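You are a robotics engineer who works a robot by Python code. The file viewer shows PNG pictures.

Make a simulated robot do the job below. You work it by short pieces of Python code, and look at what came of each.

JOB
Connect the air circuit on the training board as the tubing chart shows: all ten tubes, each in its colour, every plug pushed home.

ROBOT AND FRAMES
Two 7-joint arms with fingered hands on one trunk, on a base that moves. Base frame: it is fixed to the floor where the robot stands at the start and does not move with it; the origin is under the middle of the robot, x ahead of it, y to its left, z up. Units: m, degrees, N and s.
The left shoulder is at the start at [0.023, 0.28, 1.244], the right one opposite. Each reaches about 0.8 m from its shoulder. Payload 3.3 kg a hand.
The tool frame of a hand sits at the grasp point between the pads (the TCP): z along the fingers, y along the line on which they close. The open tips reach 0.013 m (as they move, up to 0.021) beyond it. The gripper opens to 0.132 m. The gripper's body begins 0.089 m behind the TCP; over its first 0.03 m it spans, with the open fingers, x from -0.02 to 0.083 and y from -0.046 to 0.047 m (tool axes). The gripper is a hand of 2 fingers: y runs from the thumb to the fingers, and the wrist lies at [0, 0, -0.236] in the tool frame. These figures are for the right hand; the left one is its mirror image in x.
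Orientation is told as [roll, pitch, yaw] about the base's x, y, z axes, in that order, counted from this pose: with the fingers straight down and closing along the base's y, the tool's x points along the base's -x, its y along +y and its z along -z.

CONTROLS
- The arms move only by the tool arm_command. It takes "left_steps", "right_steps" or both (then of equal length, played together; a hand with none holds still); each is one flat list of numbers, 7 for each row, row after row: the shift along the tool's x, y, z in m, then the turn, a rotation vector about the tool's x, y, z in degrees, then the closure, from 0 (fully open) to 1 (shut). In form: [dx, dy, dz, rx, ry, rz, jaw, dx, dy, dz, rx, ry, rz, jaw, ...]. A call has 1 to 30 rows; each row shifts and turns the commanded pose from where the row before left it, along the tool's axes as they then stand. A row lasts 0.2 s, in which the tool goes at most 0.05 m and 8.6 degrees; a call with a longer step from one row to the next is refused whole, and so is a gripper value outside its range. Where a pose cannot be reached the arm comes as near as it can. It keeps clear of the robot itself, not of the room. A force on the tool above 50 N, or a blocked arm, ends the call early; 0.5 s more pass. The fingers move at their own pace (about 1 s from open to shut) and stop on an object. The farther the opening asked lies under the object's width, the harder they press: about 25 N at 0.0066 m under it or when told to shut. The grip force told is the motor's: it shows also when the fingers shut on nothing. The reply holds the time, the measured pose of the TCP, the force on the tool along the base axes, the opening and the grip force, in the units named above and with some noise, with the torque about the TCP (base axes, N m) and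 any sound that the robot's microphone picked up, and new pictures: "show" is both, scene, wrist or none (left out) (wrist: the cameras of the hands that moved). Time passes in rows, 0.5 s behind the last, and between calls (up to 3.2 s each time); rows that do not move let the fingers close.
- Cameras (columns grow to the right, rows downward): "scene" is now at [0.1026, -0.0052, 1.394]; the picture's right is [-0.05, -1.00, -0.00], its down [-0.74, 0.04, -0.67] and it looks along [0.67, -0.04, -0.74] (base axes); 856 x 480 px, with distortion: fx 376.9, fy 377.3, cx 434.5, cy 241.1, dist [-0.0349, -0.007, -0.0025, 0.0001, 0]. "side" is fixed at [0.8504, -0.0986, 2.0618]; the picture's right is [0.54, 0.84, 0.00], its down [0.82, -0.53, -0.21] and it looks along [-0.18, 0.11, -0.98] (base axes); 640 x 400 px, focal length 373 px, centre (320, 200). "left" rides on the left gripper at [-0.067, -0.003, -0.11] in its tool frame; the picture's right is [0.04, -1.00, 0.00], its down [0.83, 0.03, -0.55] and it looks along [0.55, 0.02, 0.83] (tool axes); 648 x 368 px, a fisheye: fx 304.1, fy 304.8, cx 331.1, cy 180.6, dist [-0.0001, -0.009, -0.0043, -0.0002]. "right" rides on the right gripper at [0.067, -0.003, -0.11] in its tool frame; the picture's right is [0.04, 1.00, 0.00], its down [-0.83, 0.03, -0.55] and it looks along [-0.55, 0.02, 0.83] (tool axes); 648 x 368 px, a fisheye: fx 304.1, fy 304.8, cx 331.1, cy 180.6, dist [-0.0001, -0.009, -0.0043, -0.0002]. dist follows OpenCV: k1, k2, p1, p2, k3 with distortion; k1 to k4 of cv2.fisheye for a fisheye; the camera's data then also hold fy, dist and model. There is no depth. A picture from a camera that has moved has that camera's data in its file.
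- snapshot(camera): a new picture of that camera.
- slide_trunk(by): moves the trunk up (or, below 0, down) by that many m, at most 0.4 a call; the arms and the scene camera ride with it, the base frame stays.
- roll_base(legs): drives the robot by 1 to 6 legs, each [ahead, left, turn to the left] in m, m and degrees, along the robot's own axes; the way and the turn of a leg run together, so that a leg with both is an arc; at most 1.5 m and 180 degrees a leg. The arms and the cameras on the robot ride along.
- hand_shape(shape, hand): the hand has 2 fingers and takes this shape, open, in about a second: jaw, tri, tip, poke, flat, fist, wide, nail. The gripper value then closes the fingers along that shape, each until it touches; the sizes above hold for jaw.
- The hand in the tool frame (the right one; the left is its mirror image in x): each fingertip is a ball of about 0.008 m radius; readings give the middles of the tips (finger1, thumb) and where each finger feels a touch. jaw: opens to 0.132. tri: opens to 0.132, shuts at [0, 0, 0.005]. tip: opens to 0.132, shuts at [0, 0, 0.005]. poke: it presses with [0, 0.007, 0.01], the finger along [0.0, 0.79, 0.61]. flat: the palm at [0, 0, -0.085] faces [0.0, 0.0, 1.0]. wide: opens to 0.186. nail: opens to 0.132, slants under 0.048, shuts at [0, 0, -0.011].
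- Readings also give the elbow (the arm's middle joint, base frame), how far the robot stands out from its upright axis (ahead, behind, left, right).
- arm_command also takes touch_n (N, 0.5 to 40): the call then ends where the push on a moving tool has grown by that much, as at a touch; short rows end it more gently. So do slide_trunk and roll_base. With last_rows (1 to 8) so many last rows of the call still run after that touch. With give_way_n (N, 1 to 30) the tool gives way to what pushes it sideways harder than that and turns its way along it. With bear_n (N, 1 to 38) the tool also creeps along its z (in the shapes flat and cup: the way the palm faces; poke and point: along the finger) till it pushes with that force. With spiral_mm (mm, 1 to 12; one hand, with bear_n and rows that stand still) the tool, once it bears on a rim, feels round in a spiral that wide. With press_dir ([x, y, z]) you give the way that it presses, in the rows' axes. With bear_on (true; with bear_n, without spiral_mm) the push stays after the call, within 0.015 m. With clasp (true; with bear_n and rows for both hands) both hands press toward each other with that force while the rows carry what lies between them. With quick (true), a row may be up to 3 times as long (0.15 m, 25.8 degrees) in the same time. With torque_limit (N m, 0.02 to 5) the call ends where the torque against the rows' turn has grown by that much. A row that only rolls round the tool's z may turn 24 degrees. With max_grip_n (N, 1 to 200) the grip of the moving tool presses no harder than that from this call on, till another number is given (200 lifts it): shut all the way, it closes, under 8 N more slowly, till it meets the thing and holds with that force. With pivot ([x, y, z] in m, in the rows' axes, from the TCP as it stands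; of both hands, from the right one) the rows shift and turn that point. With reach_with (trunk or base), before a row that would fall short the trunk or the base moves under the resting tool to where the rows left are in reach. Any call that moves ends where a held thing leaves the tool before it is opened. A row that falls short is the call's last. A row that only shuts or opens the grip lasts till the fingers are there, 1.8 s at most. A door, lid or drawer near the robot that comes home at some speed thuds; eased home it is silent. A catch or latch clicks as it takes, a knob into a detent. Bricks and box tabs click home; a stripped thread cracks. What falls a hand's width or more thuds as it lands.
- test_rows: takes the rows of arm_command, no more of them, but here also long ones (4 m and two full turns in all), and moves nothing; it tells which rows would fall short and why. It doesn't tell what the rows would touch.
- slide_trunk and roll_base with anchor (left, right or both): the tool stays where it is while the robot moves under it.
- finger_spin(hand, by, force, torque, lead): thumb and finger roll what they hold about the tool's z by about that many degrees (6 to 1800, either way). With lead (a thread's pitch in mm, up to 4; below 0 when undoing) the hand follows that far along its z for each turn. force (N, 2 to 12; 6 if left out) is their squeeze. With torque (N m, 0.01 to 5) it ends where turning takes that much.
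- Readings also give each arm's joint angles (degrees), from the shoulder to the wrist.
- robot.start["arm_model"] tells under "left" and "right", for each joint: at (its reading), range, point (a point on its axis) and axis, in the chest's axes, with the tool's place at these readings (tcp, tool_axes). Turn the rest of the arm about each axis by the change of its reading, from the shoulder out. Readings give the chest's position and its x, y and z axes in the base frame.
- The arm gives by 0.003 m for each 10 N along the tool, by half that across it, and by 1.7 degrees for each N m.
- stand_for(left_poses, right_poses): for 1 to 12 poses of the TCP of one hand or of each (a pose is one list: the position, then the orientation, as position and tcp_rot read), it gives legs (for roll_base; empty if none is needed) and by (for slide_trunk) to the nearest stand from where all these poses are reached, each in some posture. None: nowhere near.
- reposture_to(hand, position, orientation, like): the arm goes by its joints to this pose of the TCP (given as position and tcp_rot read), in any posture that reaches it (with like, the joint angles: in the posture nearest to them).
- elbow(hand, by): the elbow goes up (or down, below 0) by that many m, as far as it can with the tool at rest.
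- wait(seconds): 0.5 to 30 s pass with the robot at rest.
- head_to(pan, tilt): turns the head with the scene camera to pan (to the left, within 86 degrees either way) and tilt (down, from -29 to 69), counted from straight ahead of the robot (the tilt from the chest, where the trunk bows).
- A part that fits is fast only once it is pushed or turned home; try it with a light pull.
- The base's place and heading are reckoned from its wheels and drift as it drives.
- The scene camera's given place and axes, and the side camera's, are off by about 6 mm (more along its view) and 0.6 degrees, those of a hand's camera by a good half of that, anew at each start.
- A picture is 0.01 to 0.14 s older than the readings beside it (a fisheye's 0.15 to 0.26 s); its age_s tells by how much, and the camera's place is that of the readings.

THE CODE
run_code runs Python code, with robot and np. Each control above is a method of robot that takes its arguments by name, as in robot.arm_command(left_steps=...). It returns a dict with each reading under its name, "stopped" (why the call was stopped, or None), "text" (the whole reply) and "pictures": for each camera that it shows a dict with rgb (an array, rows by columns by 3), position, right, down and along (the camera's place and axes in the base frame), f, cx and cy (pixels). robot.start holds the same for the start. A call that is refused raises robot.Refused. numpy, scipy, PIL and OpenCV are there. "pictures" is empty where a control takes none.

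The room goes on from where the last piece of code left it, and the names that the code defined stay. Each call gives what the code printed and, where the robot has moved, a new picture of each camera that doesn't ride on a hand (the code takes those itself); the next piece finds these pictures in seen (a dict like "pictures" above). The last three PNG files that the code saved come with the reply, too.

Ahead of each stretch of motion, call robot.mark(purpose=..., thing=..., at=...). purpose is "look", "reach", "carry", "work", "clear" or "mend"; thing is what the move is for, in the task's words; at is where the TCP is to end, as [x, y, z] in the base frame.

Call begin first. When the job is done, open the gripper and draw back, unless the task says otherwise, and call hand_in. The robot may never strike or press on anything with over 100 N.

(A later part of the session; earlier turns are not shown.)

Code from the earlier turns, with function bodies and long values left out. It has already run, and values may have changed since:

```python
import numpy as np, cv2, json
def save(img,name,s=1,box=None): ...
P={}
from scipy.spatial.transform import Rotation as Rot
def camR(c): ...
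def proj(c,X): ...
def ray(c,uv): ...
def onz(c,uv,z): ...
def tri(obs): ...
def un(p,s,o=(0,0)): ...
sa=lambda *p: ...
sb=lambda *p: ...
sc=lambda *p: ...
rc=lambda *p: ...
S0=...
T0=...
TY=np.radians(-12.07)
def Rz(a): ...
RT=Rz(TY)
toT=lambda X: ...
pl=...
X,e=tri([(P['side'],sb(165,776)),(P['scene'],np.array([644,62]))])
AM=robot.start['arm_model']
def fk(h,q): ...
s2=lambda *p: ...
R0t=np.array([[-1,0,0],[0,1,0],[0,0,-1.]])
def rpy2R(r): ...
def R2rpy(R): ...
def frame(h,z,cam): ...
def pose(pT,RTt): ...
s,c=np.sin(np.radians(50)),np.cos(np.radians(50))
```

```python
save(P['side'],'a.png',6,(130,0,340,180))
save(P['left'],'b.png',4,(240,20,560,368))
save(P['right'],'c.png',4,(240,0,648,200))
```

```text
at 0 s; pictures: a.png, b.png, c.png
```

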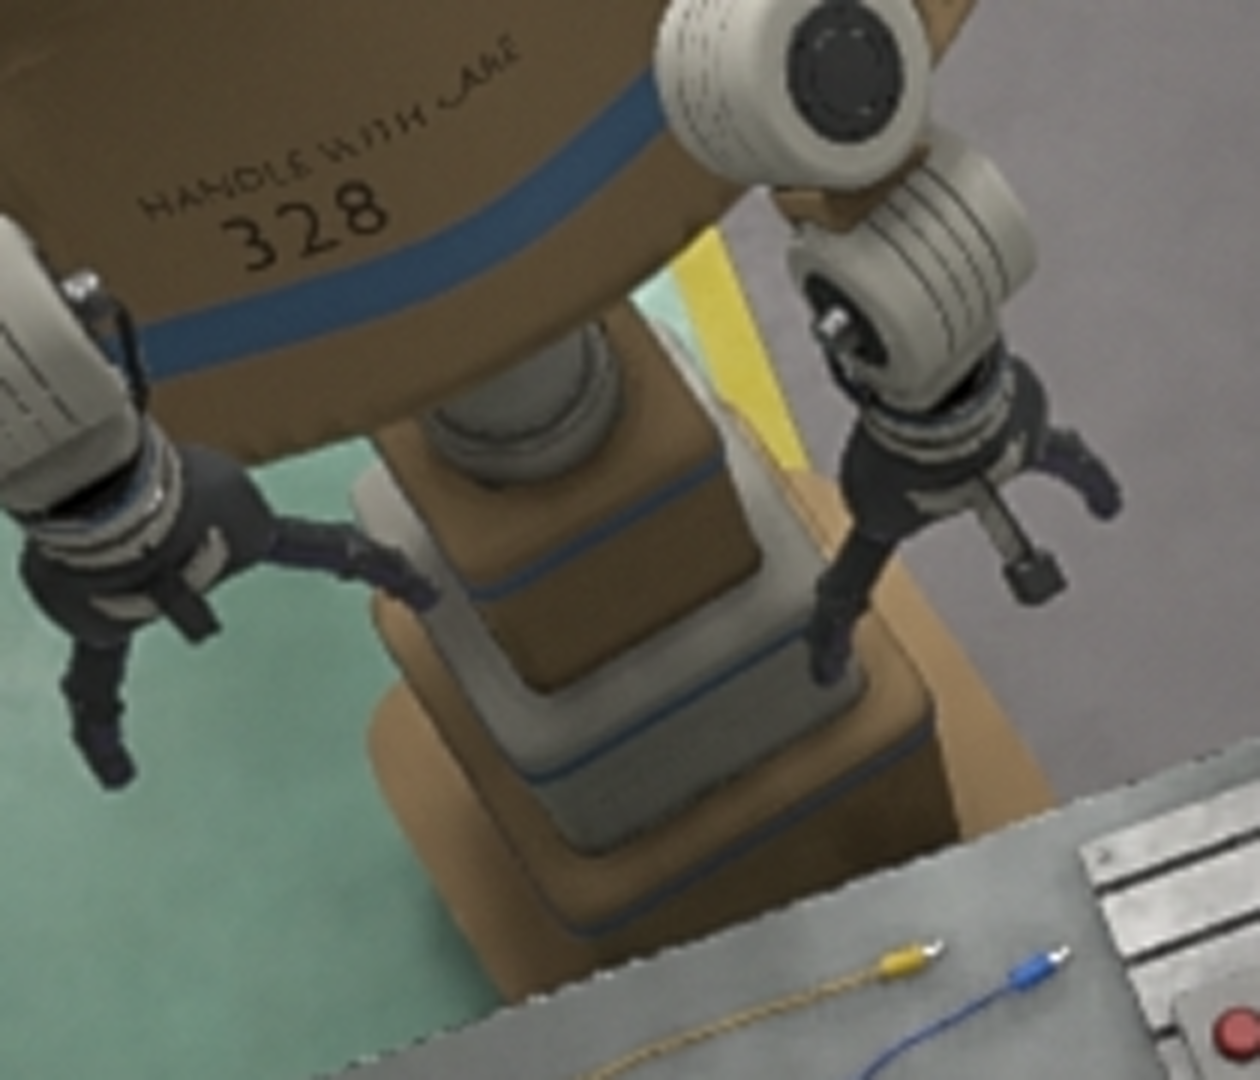

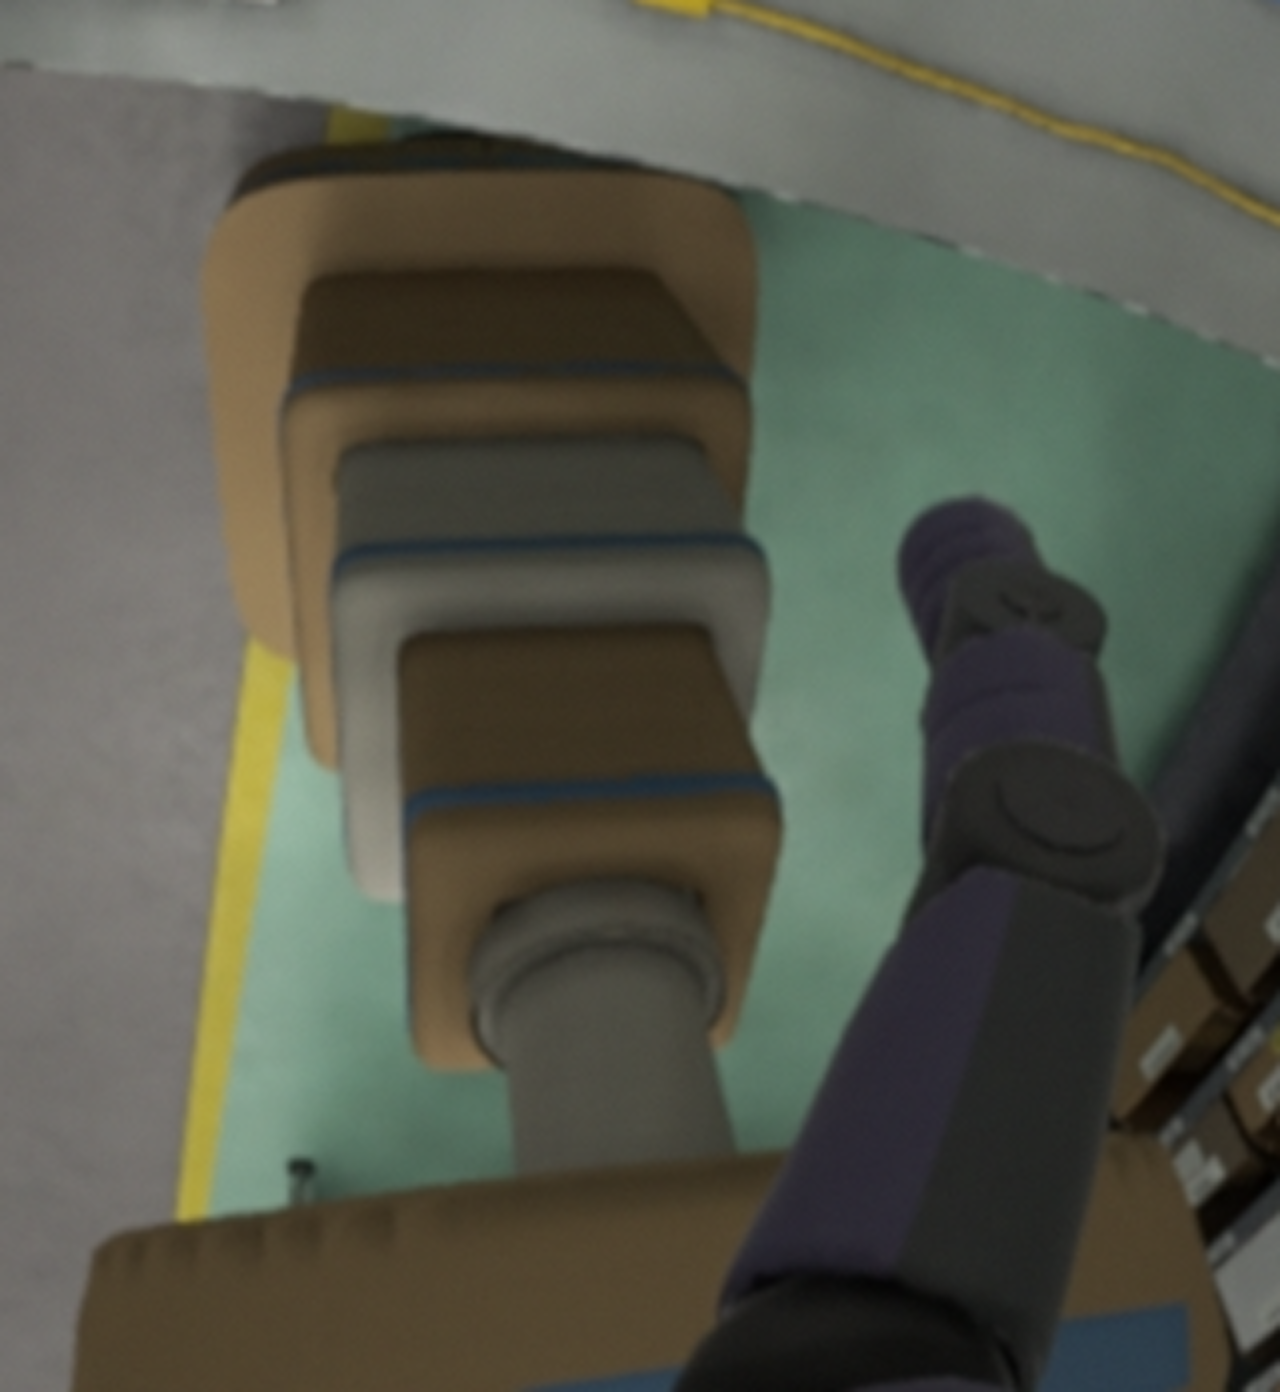

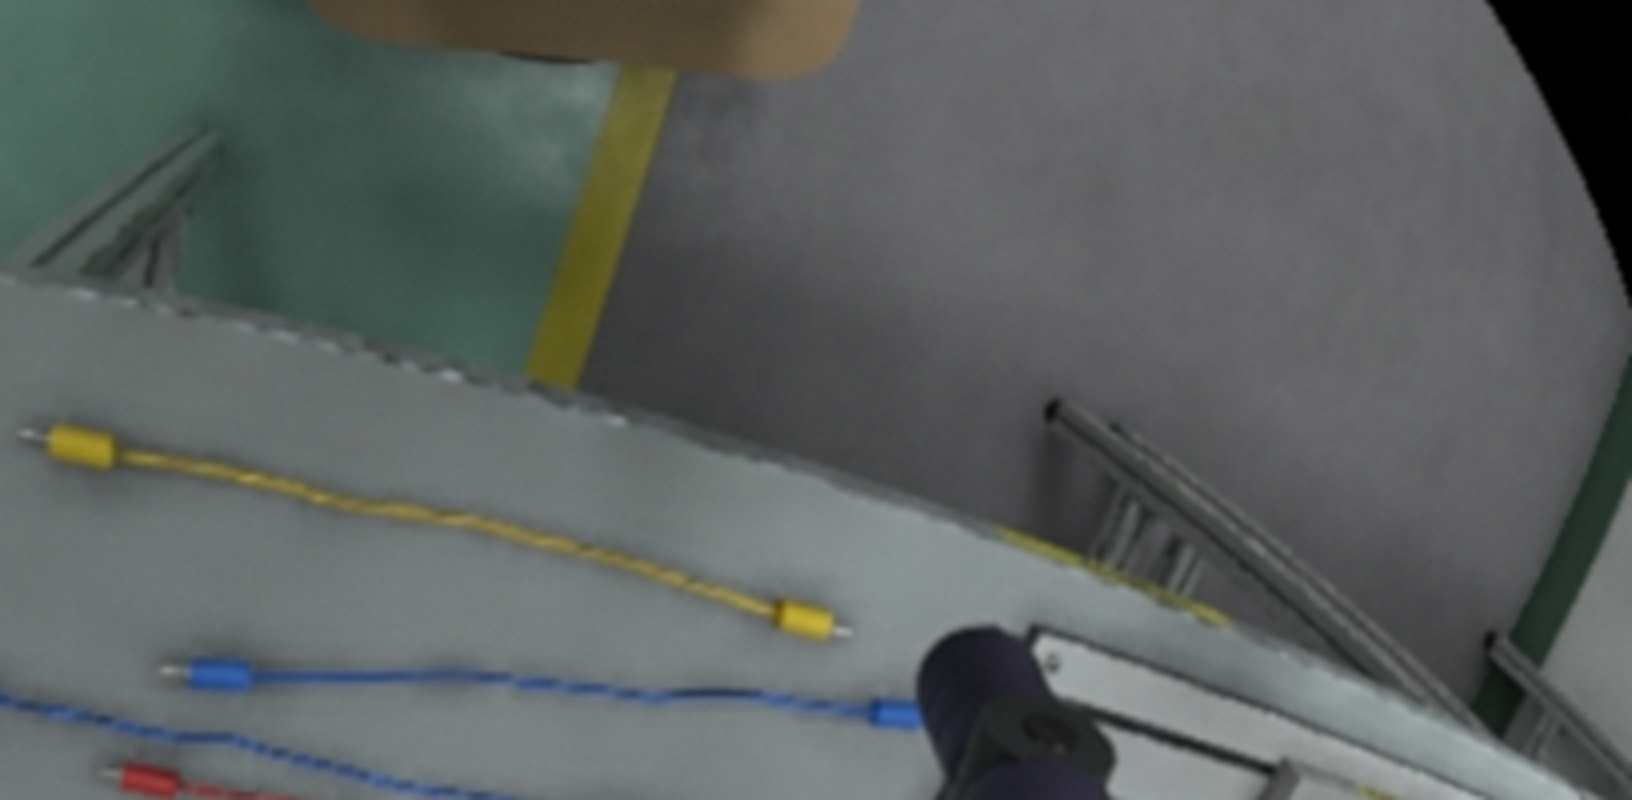

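```python
A_=lambda *p: un(p,6,(130,0)); B_=lambda *p: un(p,4,(240,20))
for n,(a,b) in {'box3L':((722,455),(408,815)),'box3R':((478,595),(775,790)),'box2R':((533,777),(760,548)),'box1R':((585,935),(745,385)),'box1L':((933,725),(285,398)),'box3botL':((760,565),(402,648))}.items():
    print(n,*tri([(P['side'],A_(*a)),(P['left'],B_(*b))]))
print(onz(P['left'],B_(480,180),0.28),onz(P['right'],un((560,55),4,(240,0)),0.28))

RNG=np.array(AM['left']['range'])
def jac(h,q):
    p,R,pts,ax=fk(h,q)
    J=np.vstack([np.cross(ax,p-pts).T,ax.T]); return p,R,J,pts
def ik(h,p,R,q0,qref=None,it=60,wn=0.15):
    # chest frame; stays near the middle of the ranges through the null space
    q=np.array(q0,float); mid=RNG.mean(1); half=(RNG[:,1]-RNG[:,0])/2
    for k in range(it):
        pp,RR,J,pts=jac(h,q)
        e=np.r_[p-pp,0.25*Rot.from_matrix(R@RR.T).as_rotvec()]; J=J.copy(); J[3:]*=0.25
        x=(q-mid)/half
        g=-(x**5)*0.3 if qref is None else np.radians(np.array(qref)-q)*wn-(x**7)*0.2
        if k>it-12: g=g*0
        w=np.ones(7)
        for _ in range(2):
            Jw=J*w; Ji=Jw.T@np.linalg.inv(Jw@Jw.T+1e-4*np.eye(6))
            dq=w*(Ji@e+(np.eye(7)-Ji@Jw)@g)
            bad=((q>=RNG[:,1]-1e-6)&(dq>0))|((q<=RNG[:,0]+1e-6)&(dq<0))
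            if not bad.any(): break
            w=w*(~bad)
        m=np.abs(dq).max(); dq*=min(1,0.3/max(m,1e-9))
        q=np.clip(q+np.degrees(dq),RNG[:,0],RNG[:,1])
    pp,RR,J,pts=jac(h,q)
    return q,np.linalg.norm(p-pp),np.degrees(np.linalg.norm(Rot.from_matrix(R@RR.T).as_rotvec())),pts
def ikT(h,pT,RTt,stand,q0=None,qref=None):
    # stand: u,v,heading (table axes), chest z
    C=np.array([stand[0],stand[1],stand[3]]); Rc=Rz(np.radians(stand[2])); C=C+Rc@np.array([0.0065,0,0]); Rc=Rc@Rot.from_euler('y',1.0,degrees=True).as_matrix()
    if q0 is None: q0=[20,20,0,80,0,-50,0]
    q,ep,er,pts=ik(h,(np.array(pT)-C)@Rc,Rc.T@RTt,q0,qref)
    return q,ep,er,pts@Rc.T+C
def pickR(h,pin,al,roll=0):
    pin=np.array(pin,float); pin/=np.linalg.norm(pin); a=np.radians(al)
    z=pin*np.cos(a)+np.array([0,0,-1.])*np.sin(a)
    return Rot.from_rotvec(pin*np.radians(roll)).as_matrix()@frame(h,z,pin)
def insR(h,psi,al):
    a=np.radians(al); ps=np.radians(psi)
    return frame(h,[np.sin(a)*np.cos(ps),np.sin(a)*np.sin(ps),-np.cos(a)],[0,0,-1])
def show(n,r): print(n,np.round(r[0]),'err %.3f %.1f'%r[1:3],'elb',r[3][3].round(2),'wr',r[3][5].round(2))
st=(0.12,0.42,0,1.28)
for n,p in {'Y1':(0.435,0.097),'R1':(0.582,0.148),'B2':(0.555,0.063),'B3':(0.647,0.097)}.items(): show(n,ikT('right',(*p,0.86),pickR('right',(0,1,0),42),st))
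for n,p,ps in [('FLo',(0.632,0.627),45),('MArl',(0.57,0.506),30),('REb',(0.53,0.303),30),('M1',(0.454,0.594),45),('FRo',(0.632,0.335),20),('M3',(0.454,0.48),45)]: show('R '+n,ikT('right',(*p,0.92),insR('right',ps,42),st))
for n,p,ps in [('CL',(0.698,0.687),-20),('AIR',(0.452,0.687),-45),('CR',(0.698,0.39),-40),('MAyr',(0.55,0.41),-45),('M4',(0.454,0.435),-45)]: show('L '+n,ikT('left',(*p,0.92),insR('left',ps,42),st))
show('R high',ikT('right',(0.5,0.42,1.2),insR('right',45,42),st))
```

```text
box3L [0.0792 0.0915 0.7955] [array([ 0.4, -1. ]), array([ 1.7, -1.3])]
box3R [ 0.0817 -0.0859  0.7959] [array([-0. , -0.1]), array([ 0.1, -0.1])]
box2R [ 0.1177 -0.1196  0.6241] [array([0.1, 0.3]), array([-0.1,  0.6])]
box1R [ 0.1595 -0.1522  0.4582] [array([-0.4, -0.5]), array([-0.1, -1.1])]
box1L [0.0892 0.1824 0.294 ] [array([-0.3, -0.2]), array([-0.2, -0.5])]
box3botL [0.0707 0.0923 0.6398] [array([ 0.1, -0.8]), array([ 0.8, -1.2])]
[0.2628 0.0186 0.28  ] [ 0.2531 -0.0305  0.28  ]
Y1 [  31.   -5.   65.   70.   -2. -115.  -47.] err 0.072 5.0 elb [0.3  0.14 1.03] wr [ 0.46 -0.07  0.97]
R1 [ 51.  14.  63.  17. -51. -95.  10.] err 0.000 0.0 elb [0.36 0.04 1.11] wr [ 0.58 -0.03  1.02]
B2 [  50.   22.   66.   16.  -35. -102.  -11.] err 0.000 0.0 elb [0.35 0.01 1.12] wr [ 0.56 -0.11  1.02]
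B3 [ 57.  14.  57.  19.  -0. -97. -34.] err 0.040 2.5 elb [0.38 0.05 1.14] wr [ 0.6  -0.06  1.03]
R FLo [ 63. -23. -74.  34. -31. -30. -22.] err 0.031 1.4 elb [0.37 0.28 1.17] wr [0.52 0.49 1.09]
R MArl [ 36.  -4. -60.  86. -17. -70. -38.] err 0.000 0.0 elb [0.32 0.19 1.05] wr [0.43 0.43 1.1 ]
R REb [ 40.  36. -60. 120. -53. -57.   7.] err 0.000 0.0 elb [ 0.31 -0.01  1.1 ] wr [0.39 0.22 1.1 ]
R M1 [ 28. -12. -71.  90.  -2. -73. -55.] err 0.000 0.0 elb [0.28 0.23 1.04] wr [0.34 0.48 1.1 ]
R FRo [ 33.  13. -39.  95. -40. -66. -25.] err 0.000 0.0 elb [0.31 0.09 1.05] wr [0.48 0.28 1.1 ]
R M3 [ 14.   3. -53. 113. -19. -76. -58.] err 0.000 0.0 elb [0.22 0.15 1.  ] wr [0.34 0.37 1.1 ]
L CL [ 41.  34. -34.  80. -50. -37. -25.] err 0.000 0.0 elb [0.32 0.85 1.11] wr [0.55 0.74 1.1 ]
L AIR [ -4.  69. -19. 130. -41. -20. -24.] err 0.000 0.0 elb [0.16 0.97 1.16] wr [0.34 0.8  1.1 ]
L CR [ 59.  -1. -57.  52. -39. -34. -32.] err 0.000 0.0 elb [0.4  0.67 1.14] wr [0.58 0.49 1.1 ]
L MAyr [ 43.  15. -58. 100. -53. -52. -12.] err 0.000 0.0 elb [0.35 0.75 1.08] wr [0.44 0.52 1.1 ]
L M4 [ 44.  23. -72. 122. -57. -62.  11.] err 0.000 0.0 elb [0.34 0.79 1.08] wr [0.34 0.55 1.1 ]
R high [127.  18. -92. 122. -60.  -4.  67.] err 0.000 0.0 elb [0.37 0.08 1.45] wr [0.39 0.31 1.38]
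at 0 s; pictures: none, as the robot has not moved
```

```python
def marg(q): return np.minimum(q-RNG[:,0],RNG[:,1]-q).min()
for zc in [1.2,1.25,1.32]:
  for du in [0.36,0.42,0.48]:
    for dv in [0.15,0.08,0.0]:
        # plug at (du,dv) from the robot's axis, left hand, pin to the left
        best=None
        for q0 in ([40,20,-30,80,50,-90,150],[40,20,-30,80,50,-90,-150]):
            r=ikT('left',(du,dv+0.15,0.86),pickR('left',(0,1,0),45),(0,0,0,zc),q0)
            sc_=marg(r[0])-1000*r[1]-r[2]
            if best is None or sc_>best[0]: best=(sc_,r)
        show('zc %.2f du %.2f v %.2f m %3.0f'%(zc,du,dv+0.15,best[0]),best[1])
```

```text
zc 1.20 du 0.36 v 0.30 m -72 [  53.  -23.  -80.    2.   84. -115.  139.] err 0.065 7.5 elb [0.23 0.14 1.05] wr [0.43 0.09 0.98]
zc 1.20 du 0.36 v 0.23 m -76 [  56.  -23.  -75.    2.   84. -115.  137.] err 0.068 7.8 elb [0.24 0.14 1.06] wr [0.44 0.1  0.99]
zc 1.20 du 0.36 v 0.15 m -89 [  52.  -23.  -81.   25.   42. -115. -172.] err 0.081 8.4 elb [0.23 0.14 1.04] wr [ 0.41 -0.02  0.97]
zc 1.20 du 0.42 v 0.30 m -35 [  58.  -23.  -65.    2.   84. -101.  135.] err 0.031 3.4 elb [0.25 0.14 1.07] wr [0.45 0.11 1.01]
zc 1.20 du 0.42 v 0.23 m -13 [  70.  -19.  -24.    2.  -84. -115.  -68.] err 0.011 1.4 elb [0.29 0.18 1.13] wr [0.43 0.06 1.02]
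zc 1.20 du 0.42 v 0.15 m -23 [  62.  -23.  -32.   19.  -49. -115.  -98.] err 0.022 1.2 elb [0.26 0.15 1.1 ] wr [ 0.44 -0.01  1.02]
zc 1.20 du 0.48 v 0.30 m   6 [  61.  -17.  -63.   10.   78. -101.  137.] err 0.000 0.0 elb [0.26 0.17 1.08] wr [0.48 0.13 1.03]
zc 1.20 du 0.48 v 0.23 m   8 [  68.  -15.  -35.   14.  -55. -107. -101.] err 0.000 0.0 elb [0.29 0.19 1.12] wr [0.48 0.06 1.03]
zc 1.20 du 0.48 v 0.15 m  -8 [  63.  -23.  -49.   22.   -7. -109. -138.] err 0.007 1.6 elb [0.26 0.15 1.1 ] wr [ 0.47 -0.01  1.03]
zc 1.25 du 0.36 v 0.30 m -46 [  49.  -23.  -66.    2.   84. -100.  142.] err 0.038 8.1 elb [0.22 0.14 1.09] wr [0.42 0.11 0.99]
zc 1.25 du 0.36 v 0.23 m -40 [  47.  -23.  -83.   10.   84. -115.  147.] err 0.037 3.2 elb [0.21 0.14 1.08] wr [0.4  0.06 1.  ]
zc 1.25 du 0.36 v 0.15 m -35 [  54.  -23.  -31.   17.  -65. -115.  -77.] err 0.033 2.0 elb [0.25 0.15 1.11] wr [ 0.39 -0.    1.01]
zc 1.25 du 0.42 v 0.30 m -16 [  52.  -12.  -80.   18.   84. -115.  141.] err 0.014 2.7 elb [0.24 0.19 1.08] wr [0.44 0.12 1.02]
zc 1.25 du 0.42 v 0.23 m   2 [ 66. -18. -42.   4. -82. -98. -68.] err 0.000 0.0 elb [0.28 0.17 1.16] wr [0.42 0.06 1.03]
zc 1.25 du 0.42 v 0.15 m   0 [  56.  -23.  -40.   23.  -41. -112. -102.] err 0.000 0.0 elb [0.25 0.15 1.12] wr [ 0.42 -0.02  1.03]
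zc 1.25 du 0.48 v 0.30 m  16 [ 62.  -5. -42.  21. -59. -99. -99.] err 0.000 0.0 elb [0.29 0.24 1.13] wr [0.48 0.13 1.03]
zc 1.25 du 0.48 v 0.23 m   9 [  60.  -14.  -46.   20.  -28. -101. -122.] err 0.000 0.0 elb [0.27 0.19 1.13] wr [0.48 0.06 1.03]
zc 1.25 du 0.48 v 0.15 m -36 [  54.  -23.  -67.   23.   52. -106.  172.] err 0.029 6.3 elb [0.24 0.14 1.11] wr [0.44 0.01 1.05]
zc 1.32 du 0.36 v 0.30 m -13 [  31.   14.  -62.   76.    8. -115. -142.] err 0.012 1.3 elb [0.18 0.33 1.08] wr [0.36 0.14 1.02]
zc 1.32 du 0.36 v 0.23 m  -4 [  40.  -18.  -88.   22.   84. -115.  155.] err 0.003 0.6 elb [0.19 0.17 1.11] wr [0.36 0.06 1.02]
zc 1.32 du 0.36 v 0.15 m   1 [  38.  -16.  -52.   42.  -26. -114. -108.] err 0.000 0.0 elb [0.2  0.18 1.12] wr [ 0.36 -0.02  1.03]
zc 1.32 du 0.42 v 0.30 m  10 [ 43. -13. -60.  20.  73. -90. 153.] err 0.000 0.0 elb [0.22 0.19 1.12] wr [0.42 0.13 1.03]
zc 1.32 du 0.42 v 0.23 m  12 [  50.  -11.  -48.   27.  -45. -101. -100.] err 0.000 0.0 elb [0.25 0.2  1.15] wr [0.42 0.06 1.03]
zc 1.32 du 0.42 v 0.15 m -11 [  47.  -23.  -59.   21.    7.  -99. -140.] err 0.009 2.0 elb [0.22 0.14 1.15] wr [ 0.41 -0.01  1.04]
zc 1.32 du 0.48 v 0.30 m   9 [  55.  -11.  -54.   12.   -1.  -85. -145.] err 0.000 0.1 elb [0.26 0.2  1.17] wr [0.48 0.13 1.03]
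zc 1.32 du 0.48 v 0.23 m -10 [  50.  -11.  -56.   26.   -3.  -96. -139.] err 0.020 2.2 elb [0.25 0.2  1.15] wr [0.46 0.07 1.04]
zc 1.32 du 0.48 v 0.15 m -86 [  56.  -23.  -56.    4.    0.  -90. -138.] err 0.083 3.1 elb [0.24 0.15 1.18] wr [0.45 0.05 1.04]
at 0 s; pictures: none, as the robot has not moved
```

```python
AL=38
for st in [(0.10,0.08,0,1.32),(0.10,0.15,0,1.32),(0.12,0.08,0,1.36)]:
    print(st)
    pin=np.array([-0.184,0.983,0])
    show('pick',ikT('right',(0.466,0.164,0.861),pickR('right',pin,AL),st))
    show('P1',ikT('right',(0.52,0.0,1.0),frame('right',(0.1,0.1,-1),(-0.6,0.8,0)),st))
    for ps in (30,50,70):
        show('P2 %d'%ps,ikT('right',(0.54,st[1]-0.08,1.14),insR('right',ps,AL),st))
    for ps in (-30,-55,-75):
        show('L %d'%ps,ikT('left',(0.58,st[1]-0.03,0.92),insR('left',ps,AL),st))
```

```text
(0.1, 0.08, 0, 1.32)
pick [  29.  -23.  -11.   61.   71. -114.  -96.] err 0.104 37.3 elb [ 0.27 -0.08  1.1 ] wr [ 0.5  -0.06  1.07]
P1 [  29.  -13.  -24.   94.    8. -115.  -17.] err 0.017 2.7 elb [ 0.28 -0.12  1.09] wr [ 0.49 -0.02  1.22]
P2 30 [  28.  -16.  -18.  123.   -0. -115.  -98.] err 0.007 1.7 elb [ 0.27 -0.11  1.09] wr [ 0.41 -0.07  1.32]
P2 50 [104.  34. -92. 116. -58.  -9.  33.] err 0.000 0.0 elb [ 0.37 -0.34  1.38] wr [ 0.45 -0.11  1.33]
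P2 70 [100.  36. -89. 105. -56.   8.   5.] err 0.000 0.0 elb [ 0.37 -0.35  1.36] wr [ 0.49 -0.14  1.33]
L -30 [ 40.   2. -56.  79. -32. -61. -27.] err 0.000 0.0 elb [0.32 0.35 1.1 ] wr [0.45 0.12 1.11]
L -55 [ 51.   8. -61.  71. -49. -34. -30.] err 0.000 0.0 elb [0.36 0.37 1.14] wr [0.5  0.17 1.11]
L -75 [ 63.   6. -73.  55. -52.  -7. -42.] err 0.000 0.0 elb [0.38 0.36 1.19] wr [0.54 0.19 1.11]
(0.1, 0.15, 0, 1.32)
pick [  32.  -23.    9.   53.   84. -115. -101.] err 0.047 10.2 elb [ 0.29 -0.02  1.1 ] wr [ 0.49 -0.05  1.03]
P1 [  24.   -7.  -16.  103.    8. -115.  -26.] err 0.029 4.5 elb [ 0.26 -0.09  1.07] wr [ 0.48 -0.03  1.2 ]
P2 30 [  28.  -16.  -18.  123.   -0. -115.  -98.] err 0.007 1.7 elb [ 0.27 -0.04  1.09] wr [ 0.41 -0.    1.32]
P2 50 [104.  34. -92. 116. -58.  -9.  33.] err 0.000 0.0 elb [ 0.37 -0.27  1.38] wr [ 0.45 -0.04  1.33]
P2 70 [100.  36. -89. 105. -56.   8.   5.] err 0.000 0.0 elb [ 0.37 -0.28  1.36] wr [ 0.49 -0.07  1.33]
L -30 [ 40.   2. -56.  79. -32. -61. -27.] err 0.000 0.0 elb [0.32 0.42 1.1 ] wr [0.45 0.19 1.11]
L -55 [ 51.   8. -61.  71. -49. -34. -30.] err 0.000 0.0 elb [0.36 0.44 1.14] wr [0.5  0.24 1.11]
L -75 [ 63.   6. -73.  55. -52.  -7. -42.] err 0.000 0.0 elb [0.38 0.43 1.19] wr [0.54 0.26 1.11]
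(0.12, 0.08, 0, 1.36)
pick [  30.  -23.   -9.   49.   84. -115. -120.] err 0.116 43.4 elb [ 0.3  -0.08  1.14] wr [ 0.5  -0.06  1.07]
P1 [  24.  -13.  -23.   96.    1. -115.  -12.] err 0.001 0.1 elb [ 0.28 -0.12  1.11] wr [ 0.5  -0.02  1.23]
P2 30 [ 109.   22. -104.  125.  -63.  -26.   70.] err 0.000 0.0 elb [ 0.41 -0.28  1.44] wr [ 0.41 -0.07  1.33]
P2 50 [ 97.  35. -92. 121. -57. -17.  33.] err 0.000 0.0 elb [ 0.4  -0.34  1.39] wr [ 0.45 -0.11  1.33]
P2 70 [ 93.  38. -88. 111. -55.   1.   4.] err 0.000 0.0 elb [ 0.39 -0.36  1.37] wr [ 0.49 -0.14  1.33]
L -30 [ 35.   3. -61.  78. -19. -59. -36.] err 0.000 0.0 elb [0.32 0.35 1.13] wr [0.45 0.12 1.11]
L -55 [ 43.   7. -60.  71. -42. -36. -39.] err 0.000 0.0 elb [0.35 0.37 1.16] wr [0.5  0.17 1.11]
L -75 [ 55.   6. -69.  55. -49. -11. -49.] err 0.000 0.0 elb [0.39 0.36 1.2 ] wr [0.54 0.19 1.11]
at 0 s; pictures: none, as the robot has not moved
```

```python
QS=[[80,30,-80,90,-40,0,0],[80,30,-80,90,-40,0,120],[80,30,-80,90,-40,0,-120],[50,10,-50,70,-30,-40,0]]
def best_ik(h,pT,R,st,QS=QS):
    out=[]
    for q0 in QS:
        r=ikT(h,pT,R,st,q0); out.append((marg(r[0])-1000*r[1]-r[2]-max(0,abs(r[0][5])-70),r))
    return max(out,key=lambda t:t[0])[1]
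for st in [(0.0,0.0,12,1.245),(0.10,0.08,0,1.25),(0.10,0.08,0,1.32),(0.10,0.2,0,1.30)]:
    print(st)
    pin=np.array([-0.184,0.983,0])
    show('pick',best_ik('right',(0.466,0.164,0.861),pickR('right',pin,AL),st))
    show('P1',best_ik('right',(0.52,0.0,1.0),frame('right',(0.1,0.1,-1),(-0.6,0.8,0)),st))
    for ps in (30,50,70):
        show('P2 %d'%ps,best_ik('right',(0.54,st[1]-0.08,1.14),insR('right',ps,AL),st))
    for ps in (-30,-55,-75):
        show('L %d'%ps,best_ik('left',(0.58,st[1]-0.03,0.92),insR('left',ps,AL),st))
print('S1')
for zc in [1.25,1.35]:
  for du in [0.3,0.38,0.46]:
    for dv in [0.25,0.15]:
        show('zc %.2f du %.2f v %.2f'%(zc,du,dv),best_ik('left',(du,dv,0.86),pickR('left',(0,1,0),45),(0,0,0,zc)))
```

```text
(0.0, 0.0, 12, 1.245)
pick [ 69.  -6. -93.  25. -40.  35. 128.] err 0.000 0.0 elb [ 0.33 -0.16  1.14] wr [ 0.5  -0.02  1.01]
P1 [ 107.   -0. -112.   56.  -72.   22.  123.] err 0.000 0.0 elb [ 0.35 -0.18  1.31] wr [ 0.5  -0.02  1.23]
P2 30 [ 123.   35. -103.  107.  -66.   -4.   56.] err 0.000 0.0 elb [ 0.32 -0.37  1.38] wr [ 0.41 -0.15  1.33]
P2 50 [116.  43. -96. 101. -62.   6.  26.] err 0.000 0.0 elb [ 0.32 -0.4   1.34] wr [ 0.45 -0.19  1.33]
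P2 70 [114.  43. -96.  89. -60.  22.  -1.] err 0.000 0.0 elb [ 0.33 -0.4   1.34] wr [ 0.49 -0.22  1.33]
L -30 [ 62. -23. -40.  30. -31. -47. -51.] err 0.026 2.3 elb [0.22 0.2  1.14] wr [0.45 0.06 1.11]
L -55 [  87.  -23. -147.   29.   -3.   29.   33.] err 0.020 3.1 elb [0.24 0.21 1.21] wr [0.47 0.11 1.1 ]
L -75 [  85.  -19. -144.   21.    0.   47.   18.] err 0.054 6.0 elb [0.25 0.23 1.2 ] wr [0.5  0.15 1.12]
(0.1, 0.08, 0, 1.25)
pick [ 55.   7. -69.  63. -56.   7. 118.] err 0.000 0.0 elb [ 0.36 -0.21  1.09] wr [ 0.5  -0.02  1.01]
P1 [ 110.    8. -107.   89.  -69.   14.  136.] err 0.000 0.0 elb [ 0.4  -0.21  1.34] wr [ 0.5  -0.02  1.23]
P2 30 [ 125.   24. -100.  118.  -63.   -5.   68.] err 0.000 0.0 elb [ 0.35 -0.29  1.4 ] wr [ 0.41 -0.07  1.33]
P2 50 [117.  33. -93. 113. -59.   3.  37.] err 0.000 0.0 elb [ 0.36 -0.33  1.36] wr [ 0.45 -0.11  1.33]
P2 70 [113.  35. -92. 103. -57.  18.  10.] err 0.000 0.0 elb [ 0.36 -0.34  1.34] wr [ 0.49 -0.14  1.33]
L -30 [ 75.   4. -87.  85. -58. -42.  34.] err 0.000 0.0 elb [0.4  0.35 1.17] wr [0.45 0.12 1.11]
L -55 [ 74.  12. -85.  82. -50. -22.   1.] err 0.000 0.0 elb [0.4  0.39 1.17] wr [0.5  0.17 1.11]
L -75 [ 77.  11. -87.  69. -49.   0. -21.] err 0.000 0.0 elb [0.41 0.39 1.18] wr [0.54 0.19 1.11]
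(0.1, 0.08, 0, 1.32)
pick [ 53.  -1. -76.  40. -51.  16. 106.] err 0.000 0.0 elb [ 0.36 -0.17  1.15] wr [ 0.5  -0.02  1.01]
P1 [  98.    8. -106.   86.  -69.    3.  132.] err 0.000 0.0 elb [ 0.41 -0.21  1.35] wr [ 0.5  -0.02  1.23]
P2 30 [ 114.   23. -102.  121.  -62.  -18.   67.] err 0.000 0.0 elb [ 0.38 -0.29  1.43] wr [ 0.41 -0.07  1.33]
P2 50 [104.  34. -93. 116. -58.  -9.  33.] err 0.000 0.0 elb [ 0.37 -0.34  1.38] wr [ 0.45 -0.11  1.33]
P2 70 [101.  36. -90. 105. -55.   8.   5.] err 0.000 0.0 elb [ 0.37 -0.35  1.36] wr [ 0.49 -0.14  1.33]
L -30 [ 58.   5. -81.  78. -42. -49.   8.] err 0.000 0.0 elb [0.37 0.36 1.17] wr [0.45 0.12 1.11]
L -55 [ 62.  10. -81.  73. -42. -24. -15.] err 0.000 0.0 elb [0.38 0.38 1.18] wr [0.5  0.17 1.11]
L -75 [ 68.   7. -85.  58. -46.  -1. -33.] err 0.000 0.0 elb [0.39 0.37 1.21] wr [0.54 0.19 1.11]
(0.1, 0.2, 0, 1.3)
pick [ 52.  22. -74.  65. -54.  18. 109.] err 0.000 0.0 elb [ 0.34 -0.17  1.13] wr [ 0.5  -0.02  1.01]
P1 [ 103.   29. -109.  100.  -68.    5.  124.] err 0.000 0.0 elb [ 0.39 -0.2   1.35] wr [ 0.5  -0.02  1.23]
P2 30 [ 118.   23. -101.  120.  -63.  -14.   68.] err 0.000 0.0 elb [ 0.37 -0.17  1.42] wr [0.41 0.05 1.33]
P2 50 [108.  34. -93. 116. -58.  -5.  35.] err 0.000 0.0 elb [ 0.37 -0.22  1.38] wr [0.45 0.01 1.33]
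P2 70 [104.  36. -91. 105. -56.  11.   6.] err 0.000 0.0 elb [ 0.37 -0.23  1.36] wr [ 0.49 -0.02  1.33]
L -30 [ 62.   5. -81.  80. -47. -49.  14.] err 0.000 0.0 elb [0.38 0.48 1.16] wr [0.45 0.24 1.11]
L -55 [ 65.  11. -82.  76. -44. -24. -11.] err 0.000 0.0 elb [0.39 0.51 1.18] wr [0.5  0.29 1.11]
L -75 [ 70.   8. -86.  62. -47.  -1. -30.] err 0.000 0.0 elb [0.4 0.5 1.2] wr [0.54 0.31 1.11]
S1
zc 1.25 du 0.30 v 0.25 [  91.  -19. -140.   88.  -84.   14.   12.] err 0.000 0.0 elb [0.29 0.17 1.23] wr [0.3  0.08 1.03]
zc 1.25 du 0.30 v 0.15 [  92.  -23. -132.   82.  -84.   16.   10.] err 0.024 8.4 elb [0.28 0.15 1.24] wr [0.3  0.03 1.05]
zc 1.25 du 0.38 v 0.25 [  88.  -22. -147.   61.  -84.   18.  -11.] err 0.001 0.5 elb [0.29 0.16 1.21] wr [0.38 0.08 1.03]
zc 1.25 du 0.38 v 0.15 [  91.  -23. -136.   64.  -84.   15.   -7.] err 0.029 9.8 elb [0.28 0.15 1.23] wr [0.36 0.04 1.06]
zc 1.25 du 0.46 v 0.25 [  79.  -23. -147.   30.  -84.   12.  -35.] err 0.010 7.6 elb [0.27 0.15 1.17] wr [0.43 0.09 1.03]
zc 1.25 du 0.46 v 0.15 [  58.  -23.  -50.   20.  -12. -104. -130.] err 0.007 2.1 elb [0.25 0.15 1.12] wr [ 0.45 -0.01  1.03]
zc 1.35 du 0.30 v 0.25 [  68.  -22. -147.   57.  -84.    5.   -2.] err 0.000 0.0 elb [0.26 0.16 1.23] wr [0.3  0.08 1.03]
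zc 1.35 du 0.30 v 0.15 [  71.  -23. -136.   60.  -84.    1.   -1.] err 0.028 9.7 elb [0.26 0.15 1.24] wr [0.29 0.04 1.06]
zc 1.35 du 0.38 v 0.25 [  64.  -23. -147.   27.  -84.    4.  -27.] err 0.010 2.7 elb [0.24 0.15 1.21] wr [0.37 0.1  1.04]
zc 1.35 du 0.38 v 0.15 [  43.  -23.  -60.   21.   -2.  -98. -127.] err 0.003 0.7 elb [0.21 0.14 1.17] wr [ 0.38 -0.01  1.03]
zc 1.35 du 0.46 v 0.25 [  49.  -12.  -57.   19.    0.  -90. -140.] err 0.015 0.9 elb [0.24 0.2  1.17] wr [0.44 0.09 1.03]
zc 1.35 du 0.46 v 0.15 [  71.  -23. -147.   28.  -73.   11.  -30.] err 0.062 15.7 elb [0.26 0.15 1.24] wr [0.41 0.08 1.08]
at 0 s; pictures: none, as the robot has not moved
```

```python
from scipy.spatial.transform import RotationSpline
from scipy.interpolate import PchipInterpolator
import pickle
S=dict(robot.start); JAW={'left':0.0,'right':0.0}; PICS=[]; tT=np.zeros(3); STAND=0
def upd(r):
    for k,v in r.items():
        if k not in('pictures',): S[k]=v
    return r
def cur(h): return np.array(S[h+'_position'],float), rpy2R(S[h+'_tcp_rot'])
def curT(h):
    p,R=cur(h); return (p-tT)@RT, RT.T@R
def W(pT): return RT@np.array(pT,float)+tT
def brief(r=None):
    print('t %.1f stopped:'%S['time'],S.get('stopped'))
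    for h in ['left','right']:
        p,R=curT(h); print(h,'T',p,'z',R[:,2].round(2),'F',S[h+'_contact_force'],'w',S[h+'_grip_width'],'g',S[h+'_finger_force'],'q',np.round(S[h+'_joint angles']).astype(int))
def dense(p0,R0,wps,n=400):
    ps=[p0]+[np.array(w[0],float) for w in wps]; Rs=Rot.from_matrix(np.array([R0]+[w[1] for w in wps]))
    d=[max(np.linalg.norm(ps[i+1]-ps[i])/0.045,np.degrees((Rs[i].inv()*Rs[i+1]).magnitude())/8.0,1e-3) for i in range(len(wps))]
    t=np.r_[0,np.cumsum(d)]; tt=np.linspace(0,t[-1],n)
    if len(wps)==1:
        f=(tt/t[-1])[:,None]; Pp=ps[0]+(ps[1]-ps[0])*f; RR=Rs[0]*Rot.from_rotvec(f*(Rs[0].inv()*Rs[1]).as_rotvec())
    else:
        Pp=PchipInterpolator(t,np.array(ps))(tt); RR=RotationSpline(t,Rs)(tt)
    return Pp,RR
def plan(h,wps,v=0.04,w=7.5,n=None,start=None):
    p0,R0=start if start else cur(h)
    Pp,RR=dense(p0,R0,wps)
    ds=np.maximum(np.linalg.norm(np.diff(Pp,axis=0),axis=1)/v,np.degrees((RR[:-1].inv()*RR[1:]).magnitude())/w)+1e-9
    s=np.r_[0,np.cumsum(ds)]; L=s[-1]
    def prof(m):
        a=np.minimum(np.minimum(np.arange(1,m+1),np.arange(m,0,-1))/2.5,1); return a
    m=1
    while prof(m).sum()<L: m+=1
    if n: m=max(m,n)
    a=prof(m); sk=np.cumsum(a)/a.sum()*L
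    idx=np.interp(sk,s,np.arange(len(s))); out=[]
    for x in idx:
        i=min(int(x),len(s)-2); f=x-i
        out.append((Pp[i]*(1-f)+Pp[i+1]*f,(RR[i]*Rot.from_rotvec(f*(RR[i].inv()*RR[i+1]).as_rotvec())).as_matrix()))
    return out
def rows_of(h,path,jaw,start=None):
    p,R=start if start else cur(h); rows=[]
    js=np.full(len(path),jaw,float) if np.isscalar(jaw) else np.interp(np.linspace(0,1,len(path)),np.linspace(0,1,len(jaw)),jaw)
    for (p2,R2),j in zip(path,js):
        rows.append(list(R.T@(p2-p))+list(np.degrees(Rot.from_matrix(R.T@R2).as_rotvec()))+[float(j)]); p,R=p2,R2
    return np.array(rows)
def keep(r):
    for c,v in r.get('pictures',{}).items():
        v=dict(v); v['cam']=c; v['stand']=STAND; v['S']={k:S[k] for k in S if k not in('text','pictures','arm_model')}; PICS.append(v); P[c]=v; v['id']=len(PICS)-1
def snap(*cams):
    for c in cams: keep(robot.snapshot(camera=c))
def mk(left=None,right=None,jl=None,jr=None,v=0.04,w=7.5):
    G={'left':left,'right':right}; J={'left':jl,'right':jr}
    G={h:[(W(x[0]),RT@x[1]) for x in g] for h,g in G.items() if g is not None}
    n=max(len(plan(h,g,v,w)) for h,g in G.items())
    return {h:rows_of(h,plan(h,g,v,w,n),JAW[h] if J[h] is None else J[h]) for h,g in G.items()}
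def check(rows):
    n=len(next(iter(rows.values())))
    if n>30:
        k=int(np.ceil(n/30)); new={}
        for h,rw in rows.items():
            p,R=cur(h); path=[]
            for x in rw:
                p=p+R@x[:3]; R=R@Rot.from_rotvec(np.radians(x[3:6])).as_matrix(); path.append((p,R))
            path=path[::-1][::k][::-1]; new[h]=rows_of(h,path,rw[-1,6])
        rows=new
    r=robot.test_rows(**{h+'_steps':[float(x) for x in rw.ravel()] for h,rw in rows.items()})
    print(n,'rows:',r['text']); return r
def play(rows,**kw):
    n=len(next(iter(rows.values()))); k=int(np.ceil(n/30)); m=int(np.ceil(n/k))
    for i in range(0,n,m):
        r=upd(robot.arm_command(**{h+'_steps':[float(x) for x in rw[i:i+m].ravel()] for h,rw in rows.items()},**kw))
        for h,rw in rows.items(): JAW[h]=float(rw[i:i+m][-1,6])
        if r['stopped']: print('STOP',r['stopped']); break
    return r
def jw(width): return 1-width/0.132
def baseT():
    x,y,hd=S['robot x, y, heading']; p=(np.array([x,y,0])-tT)@RT
    return p[0],p[1],hd-np.degrees(np.arctan2(RT[1,0],RT[0,0]))
def leg(a,b):
    d=Rz(np.radians(a[2])).T@np.array([b[0]-a[0],b[1]-a[1],0]); th=np.radians(b[2]-a[2])
    V=np.eye(2) if abs(th)<1e-6 else np.array([[np.sin(th),-(1-np.cos(th))],[1-np.cos(th),np.sin(th)]])/th
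    x=np.linalg.solve(V,d[:2]); return [float(x[0]),float(x[1]),float(np.degrees(th))]
def drive(*goals,**kw):
    global STAND
    a=baseT(); legs=[]
    for g in goals: legs.append(leg(a,g)); a=g
    r=upd(robot.roll_base(legs=legs,**kw)); STAND+=1; keep(r); print('base',np.round(baseT(),3),r['stopped']); return r
def mark(purpose,thing,pT): robot.mark(purpose=purpose,thing=thing,at=[float(x) for x in W(pT)])
snap('scene','side','left','right')
mark('reach','blue tube',(0.466,0.164,0.861))
r=drive((0.08,0.17,0)); print(r['text'])
snap('side','left','right')
```

```text
base [0.078 0.17  0.07 ] None
time: 1.6
left_position: [0.5178, 0.165, 1.1251]
left_tcp_rot: [0.3, 0.1, -12.0]
left_contact_force: [-0.6, 0.2, 0.1]
left_torque: [-0.04, -0.04, 0.03]
left_grip_width: 0.1319
left_finger_force: 0.1
left_shape: jaw
left_fingertips: [[0.0003, 0.0739, 0.0046], [-0.0002, -0.0751, 0.0051]]
left_joint angles: [130.1, 2.7, -109.2, 81.4, -80.1, 41.1, -104.5]
left_elbow: [0.4155, 0.3581, 1.4227]
right_position: [0.3605, -0.0935, 1.1701]
right_tcp_rot: [0.2, 0.1, -11.9]
right_contact_force: [-0.3, 0.3, 0.7]
right_torque: [0.0, 0.03, -0.02]
right_grip_width: 0.1315
right_finger_force: 0.0
right_shape: jaw
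right_fingertips: [[-0.0002, 0.0742, 0.0042], [-0.0001, -0.0745, 0.0055]]
right_joint angles: [141.0, 25.7, -96.9, 116.0, -83.6, 46.9, 90.3]
right_elbow: [0.2329, -0.2658, 1.4496]
trunk travel left (down, up): [-0.525, 0.236]
robot x, y, heading: [0.1119, 0.1499, -12.0]
stands out: [0.486, 0.308, 0.339, 0.442]
chest position: [0.1171, 0.145, 1.2442]
chest axes: [[0.9787, -0.2044, -0.0171], [0.2045, 0.9789, 0.0022], [0.0163, -0.0057, 0.9999]]
head pan, tilt: [-3.0, 47.4]
at 2 s; pictures: scene, side
```

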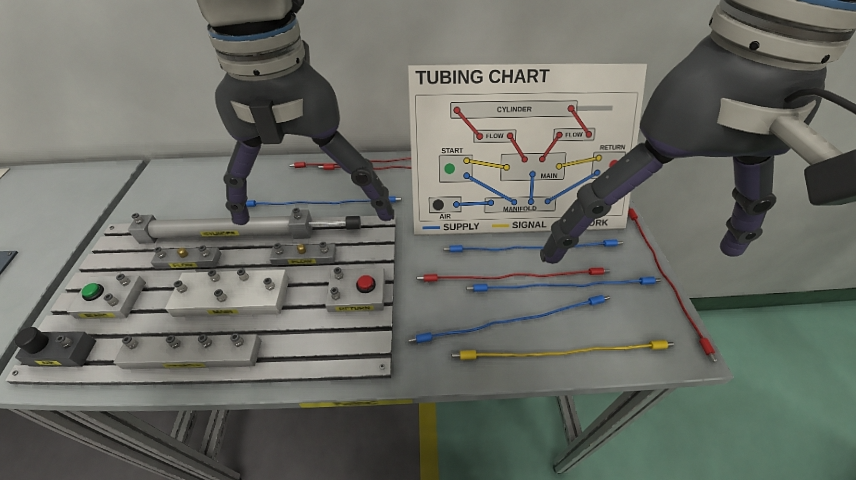

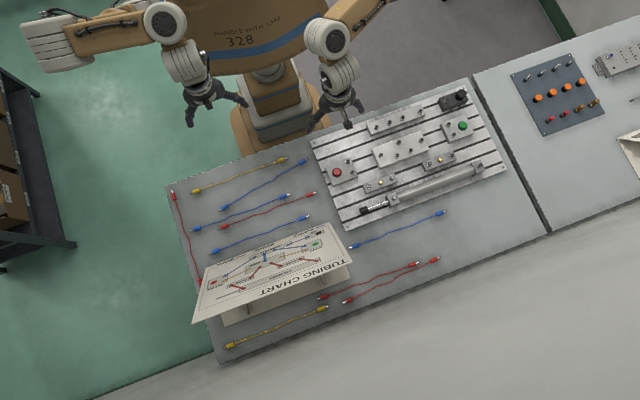

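```python
pin=np.array([-0.184,0.983,0])
Rp=pickR('right',pin,AL)
rows=mk(right=[((0.44,0.08,1.05),(Rot.from_matrix(curT('right')[1])*Rot.from_rotvec(0.6*Rot.from_matrix(curT('right')[1].T@Rp).as_rotvec())).as_matrix()),((0.466,0.158,0.915),Rp)],left=[((0.50,0.31,1.0),insR('left',-70,AL))],jl=[0,jw(0.045),jw(0.045)],jr=[0,jw(0.036),jw(0.036)])
check(rows)
print(np.degrees(Rot.from_matrix(insR('left',-70,AL)@curT('left')[1].T).as_rotvec()))
save(P['scene'],'a.png',4,(0,200,400,400))
save(P['scene'],'b.png',4,(390,200,750,400))
save(P['right'],'c.png',2)
```

```text
17 rows: every row is in reach
left fingertips at the last pose, as now bent (base frame): [[0.482, 0.187, 0.995], [0.63, 0.208, 0.995]]
right fingertips at the last pose, as now bent (base frame): [[0.563, 0.061, 0.914], [0.415, 0.065, 0.914]]
[-36.4039  25.0463 105.4397]
at 2 s; pictures: scene, side, a.png, b.png, c.png
```

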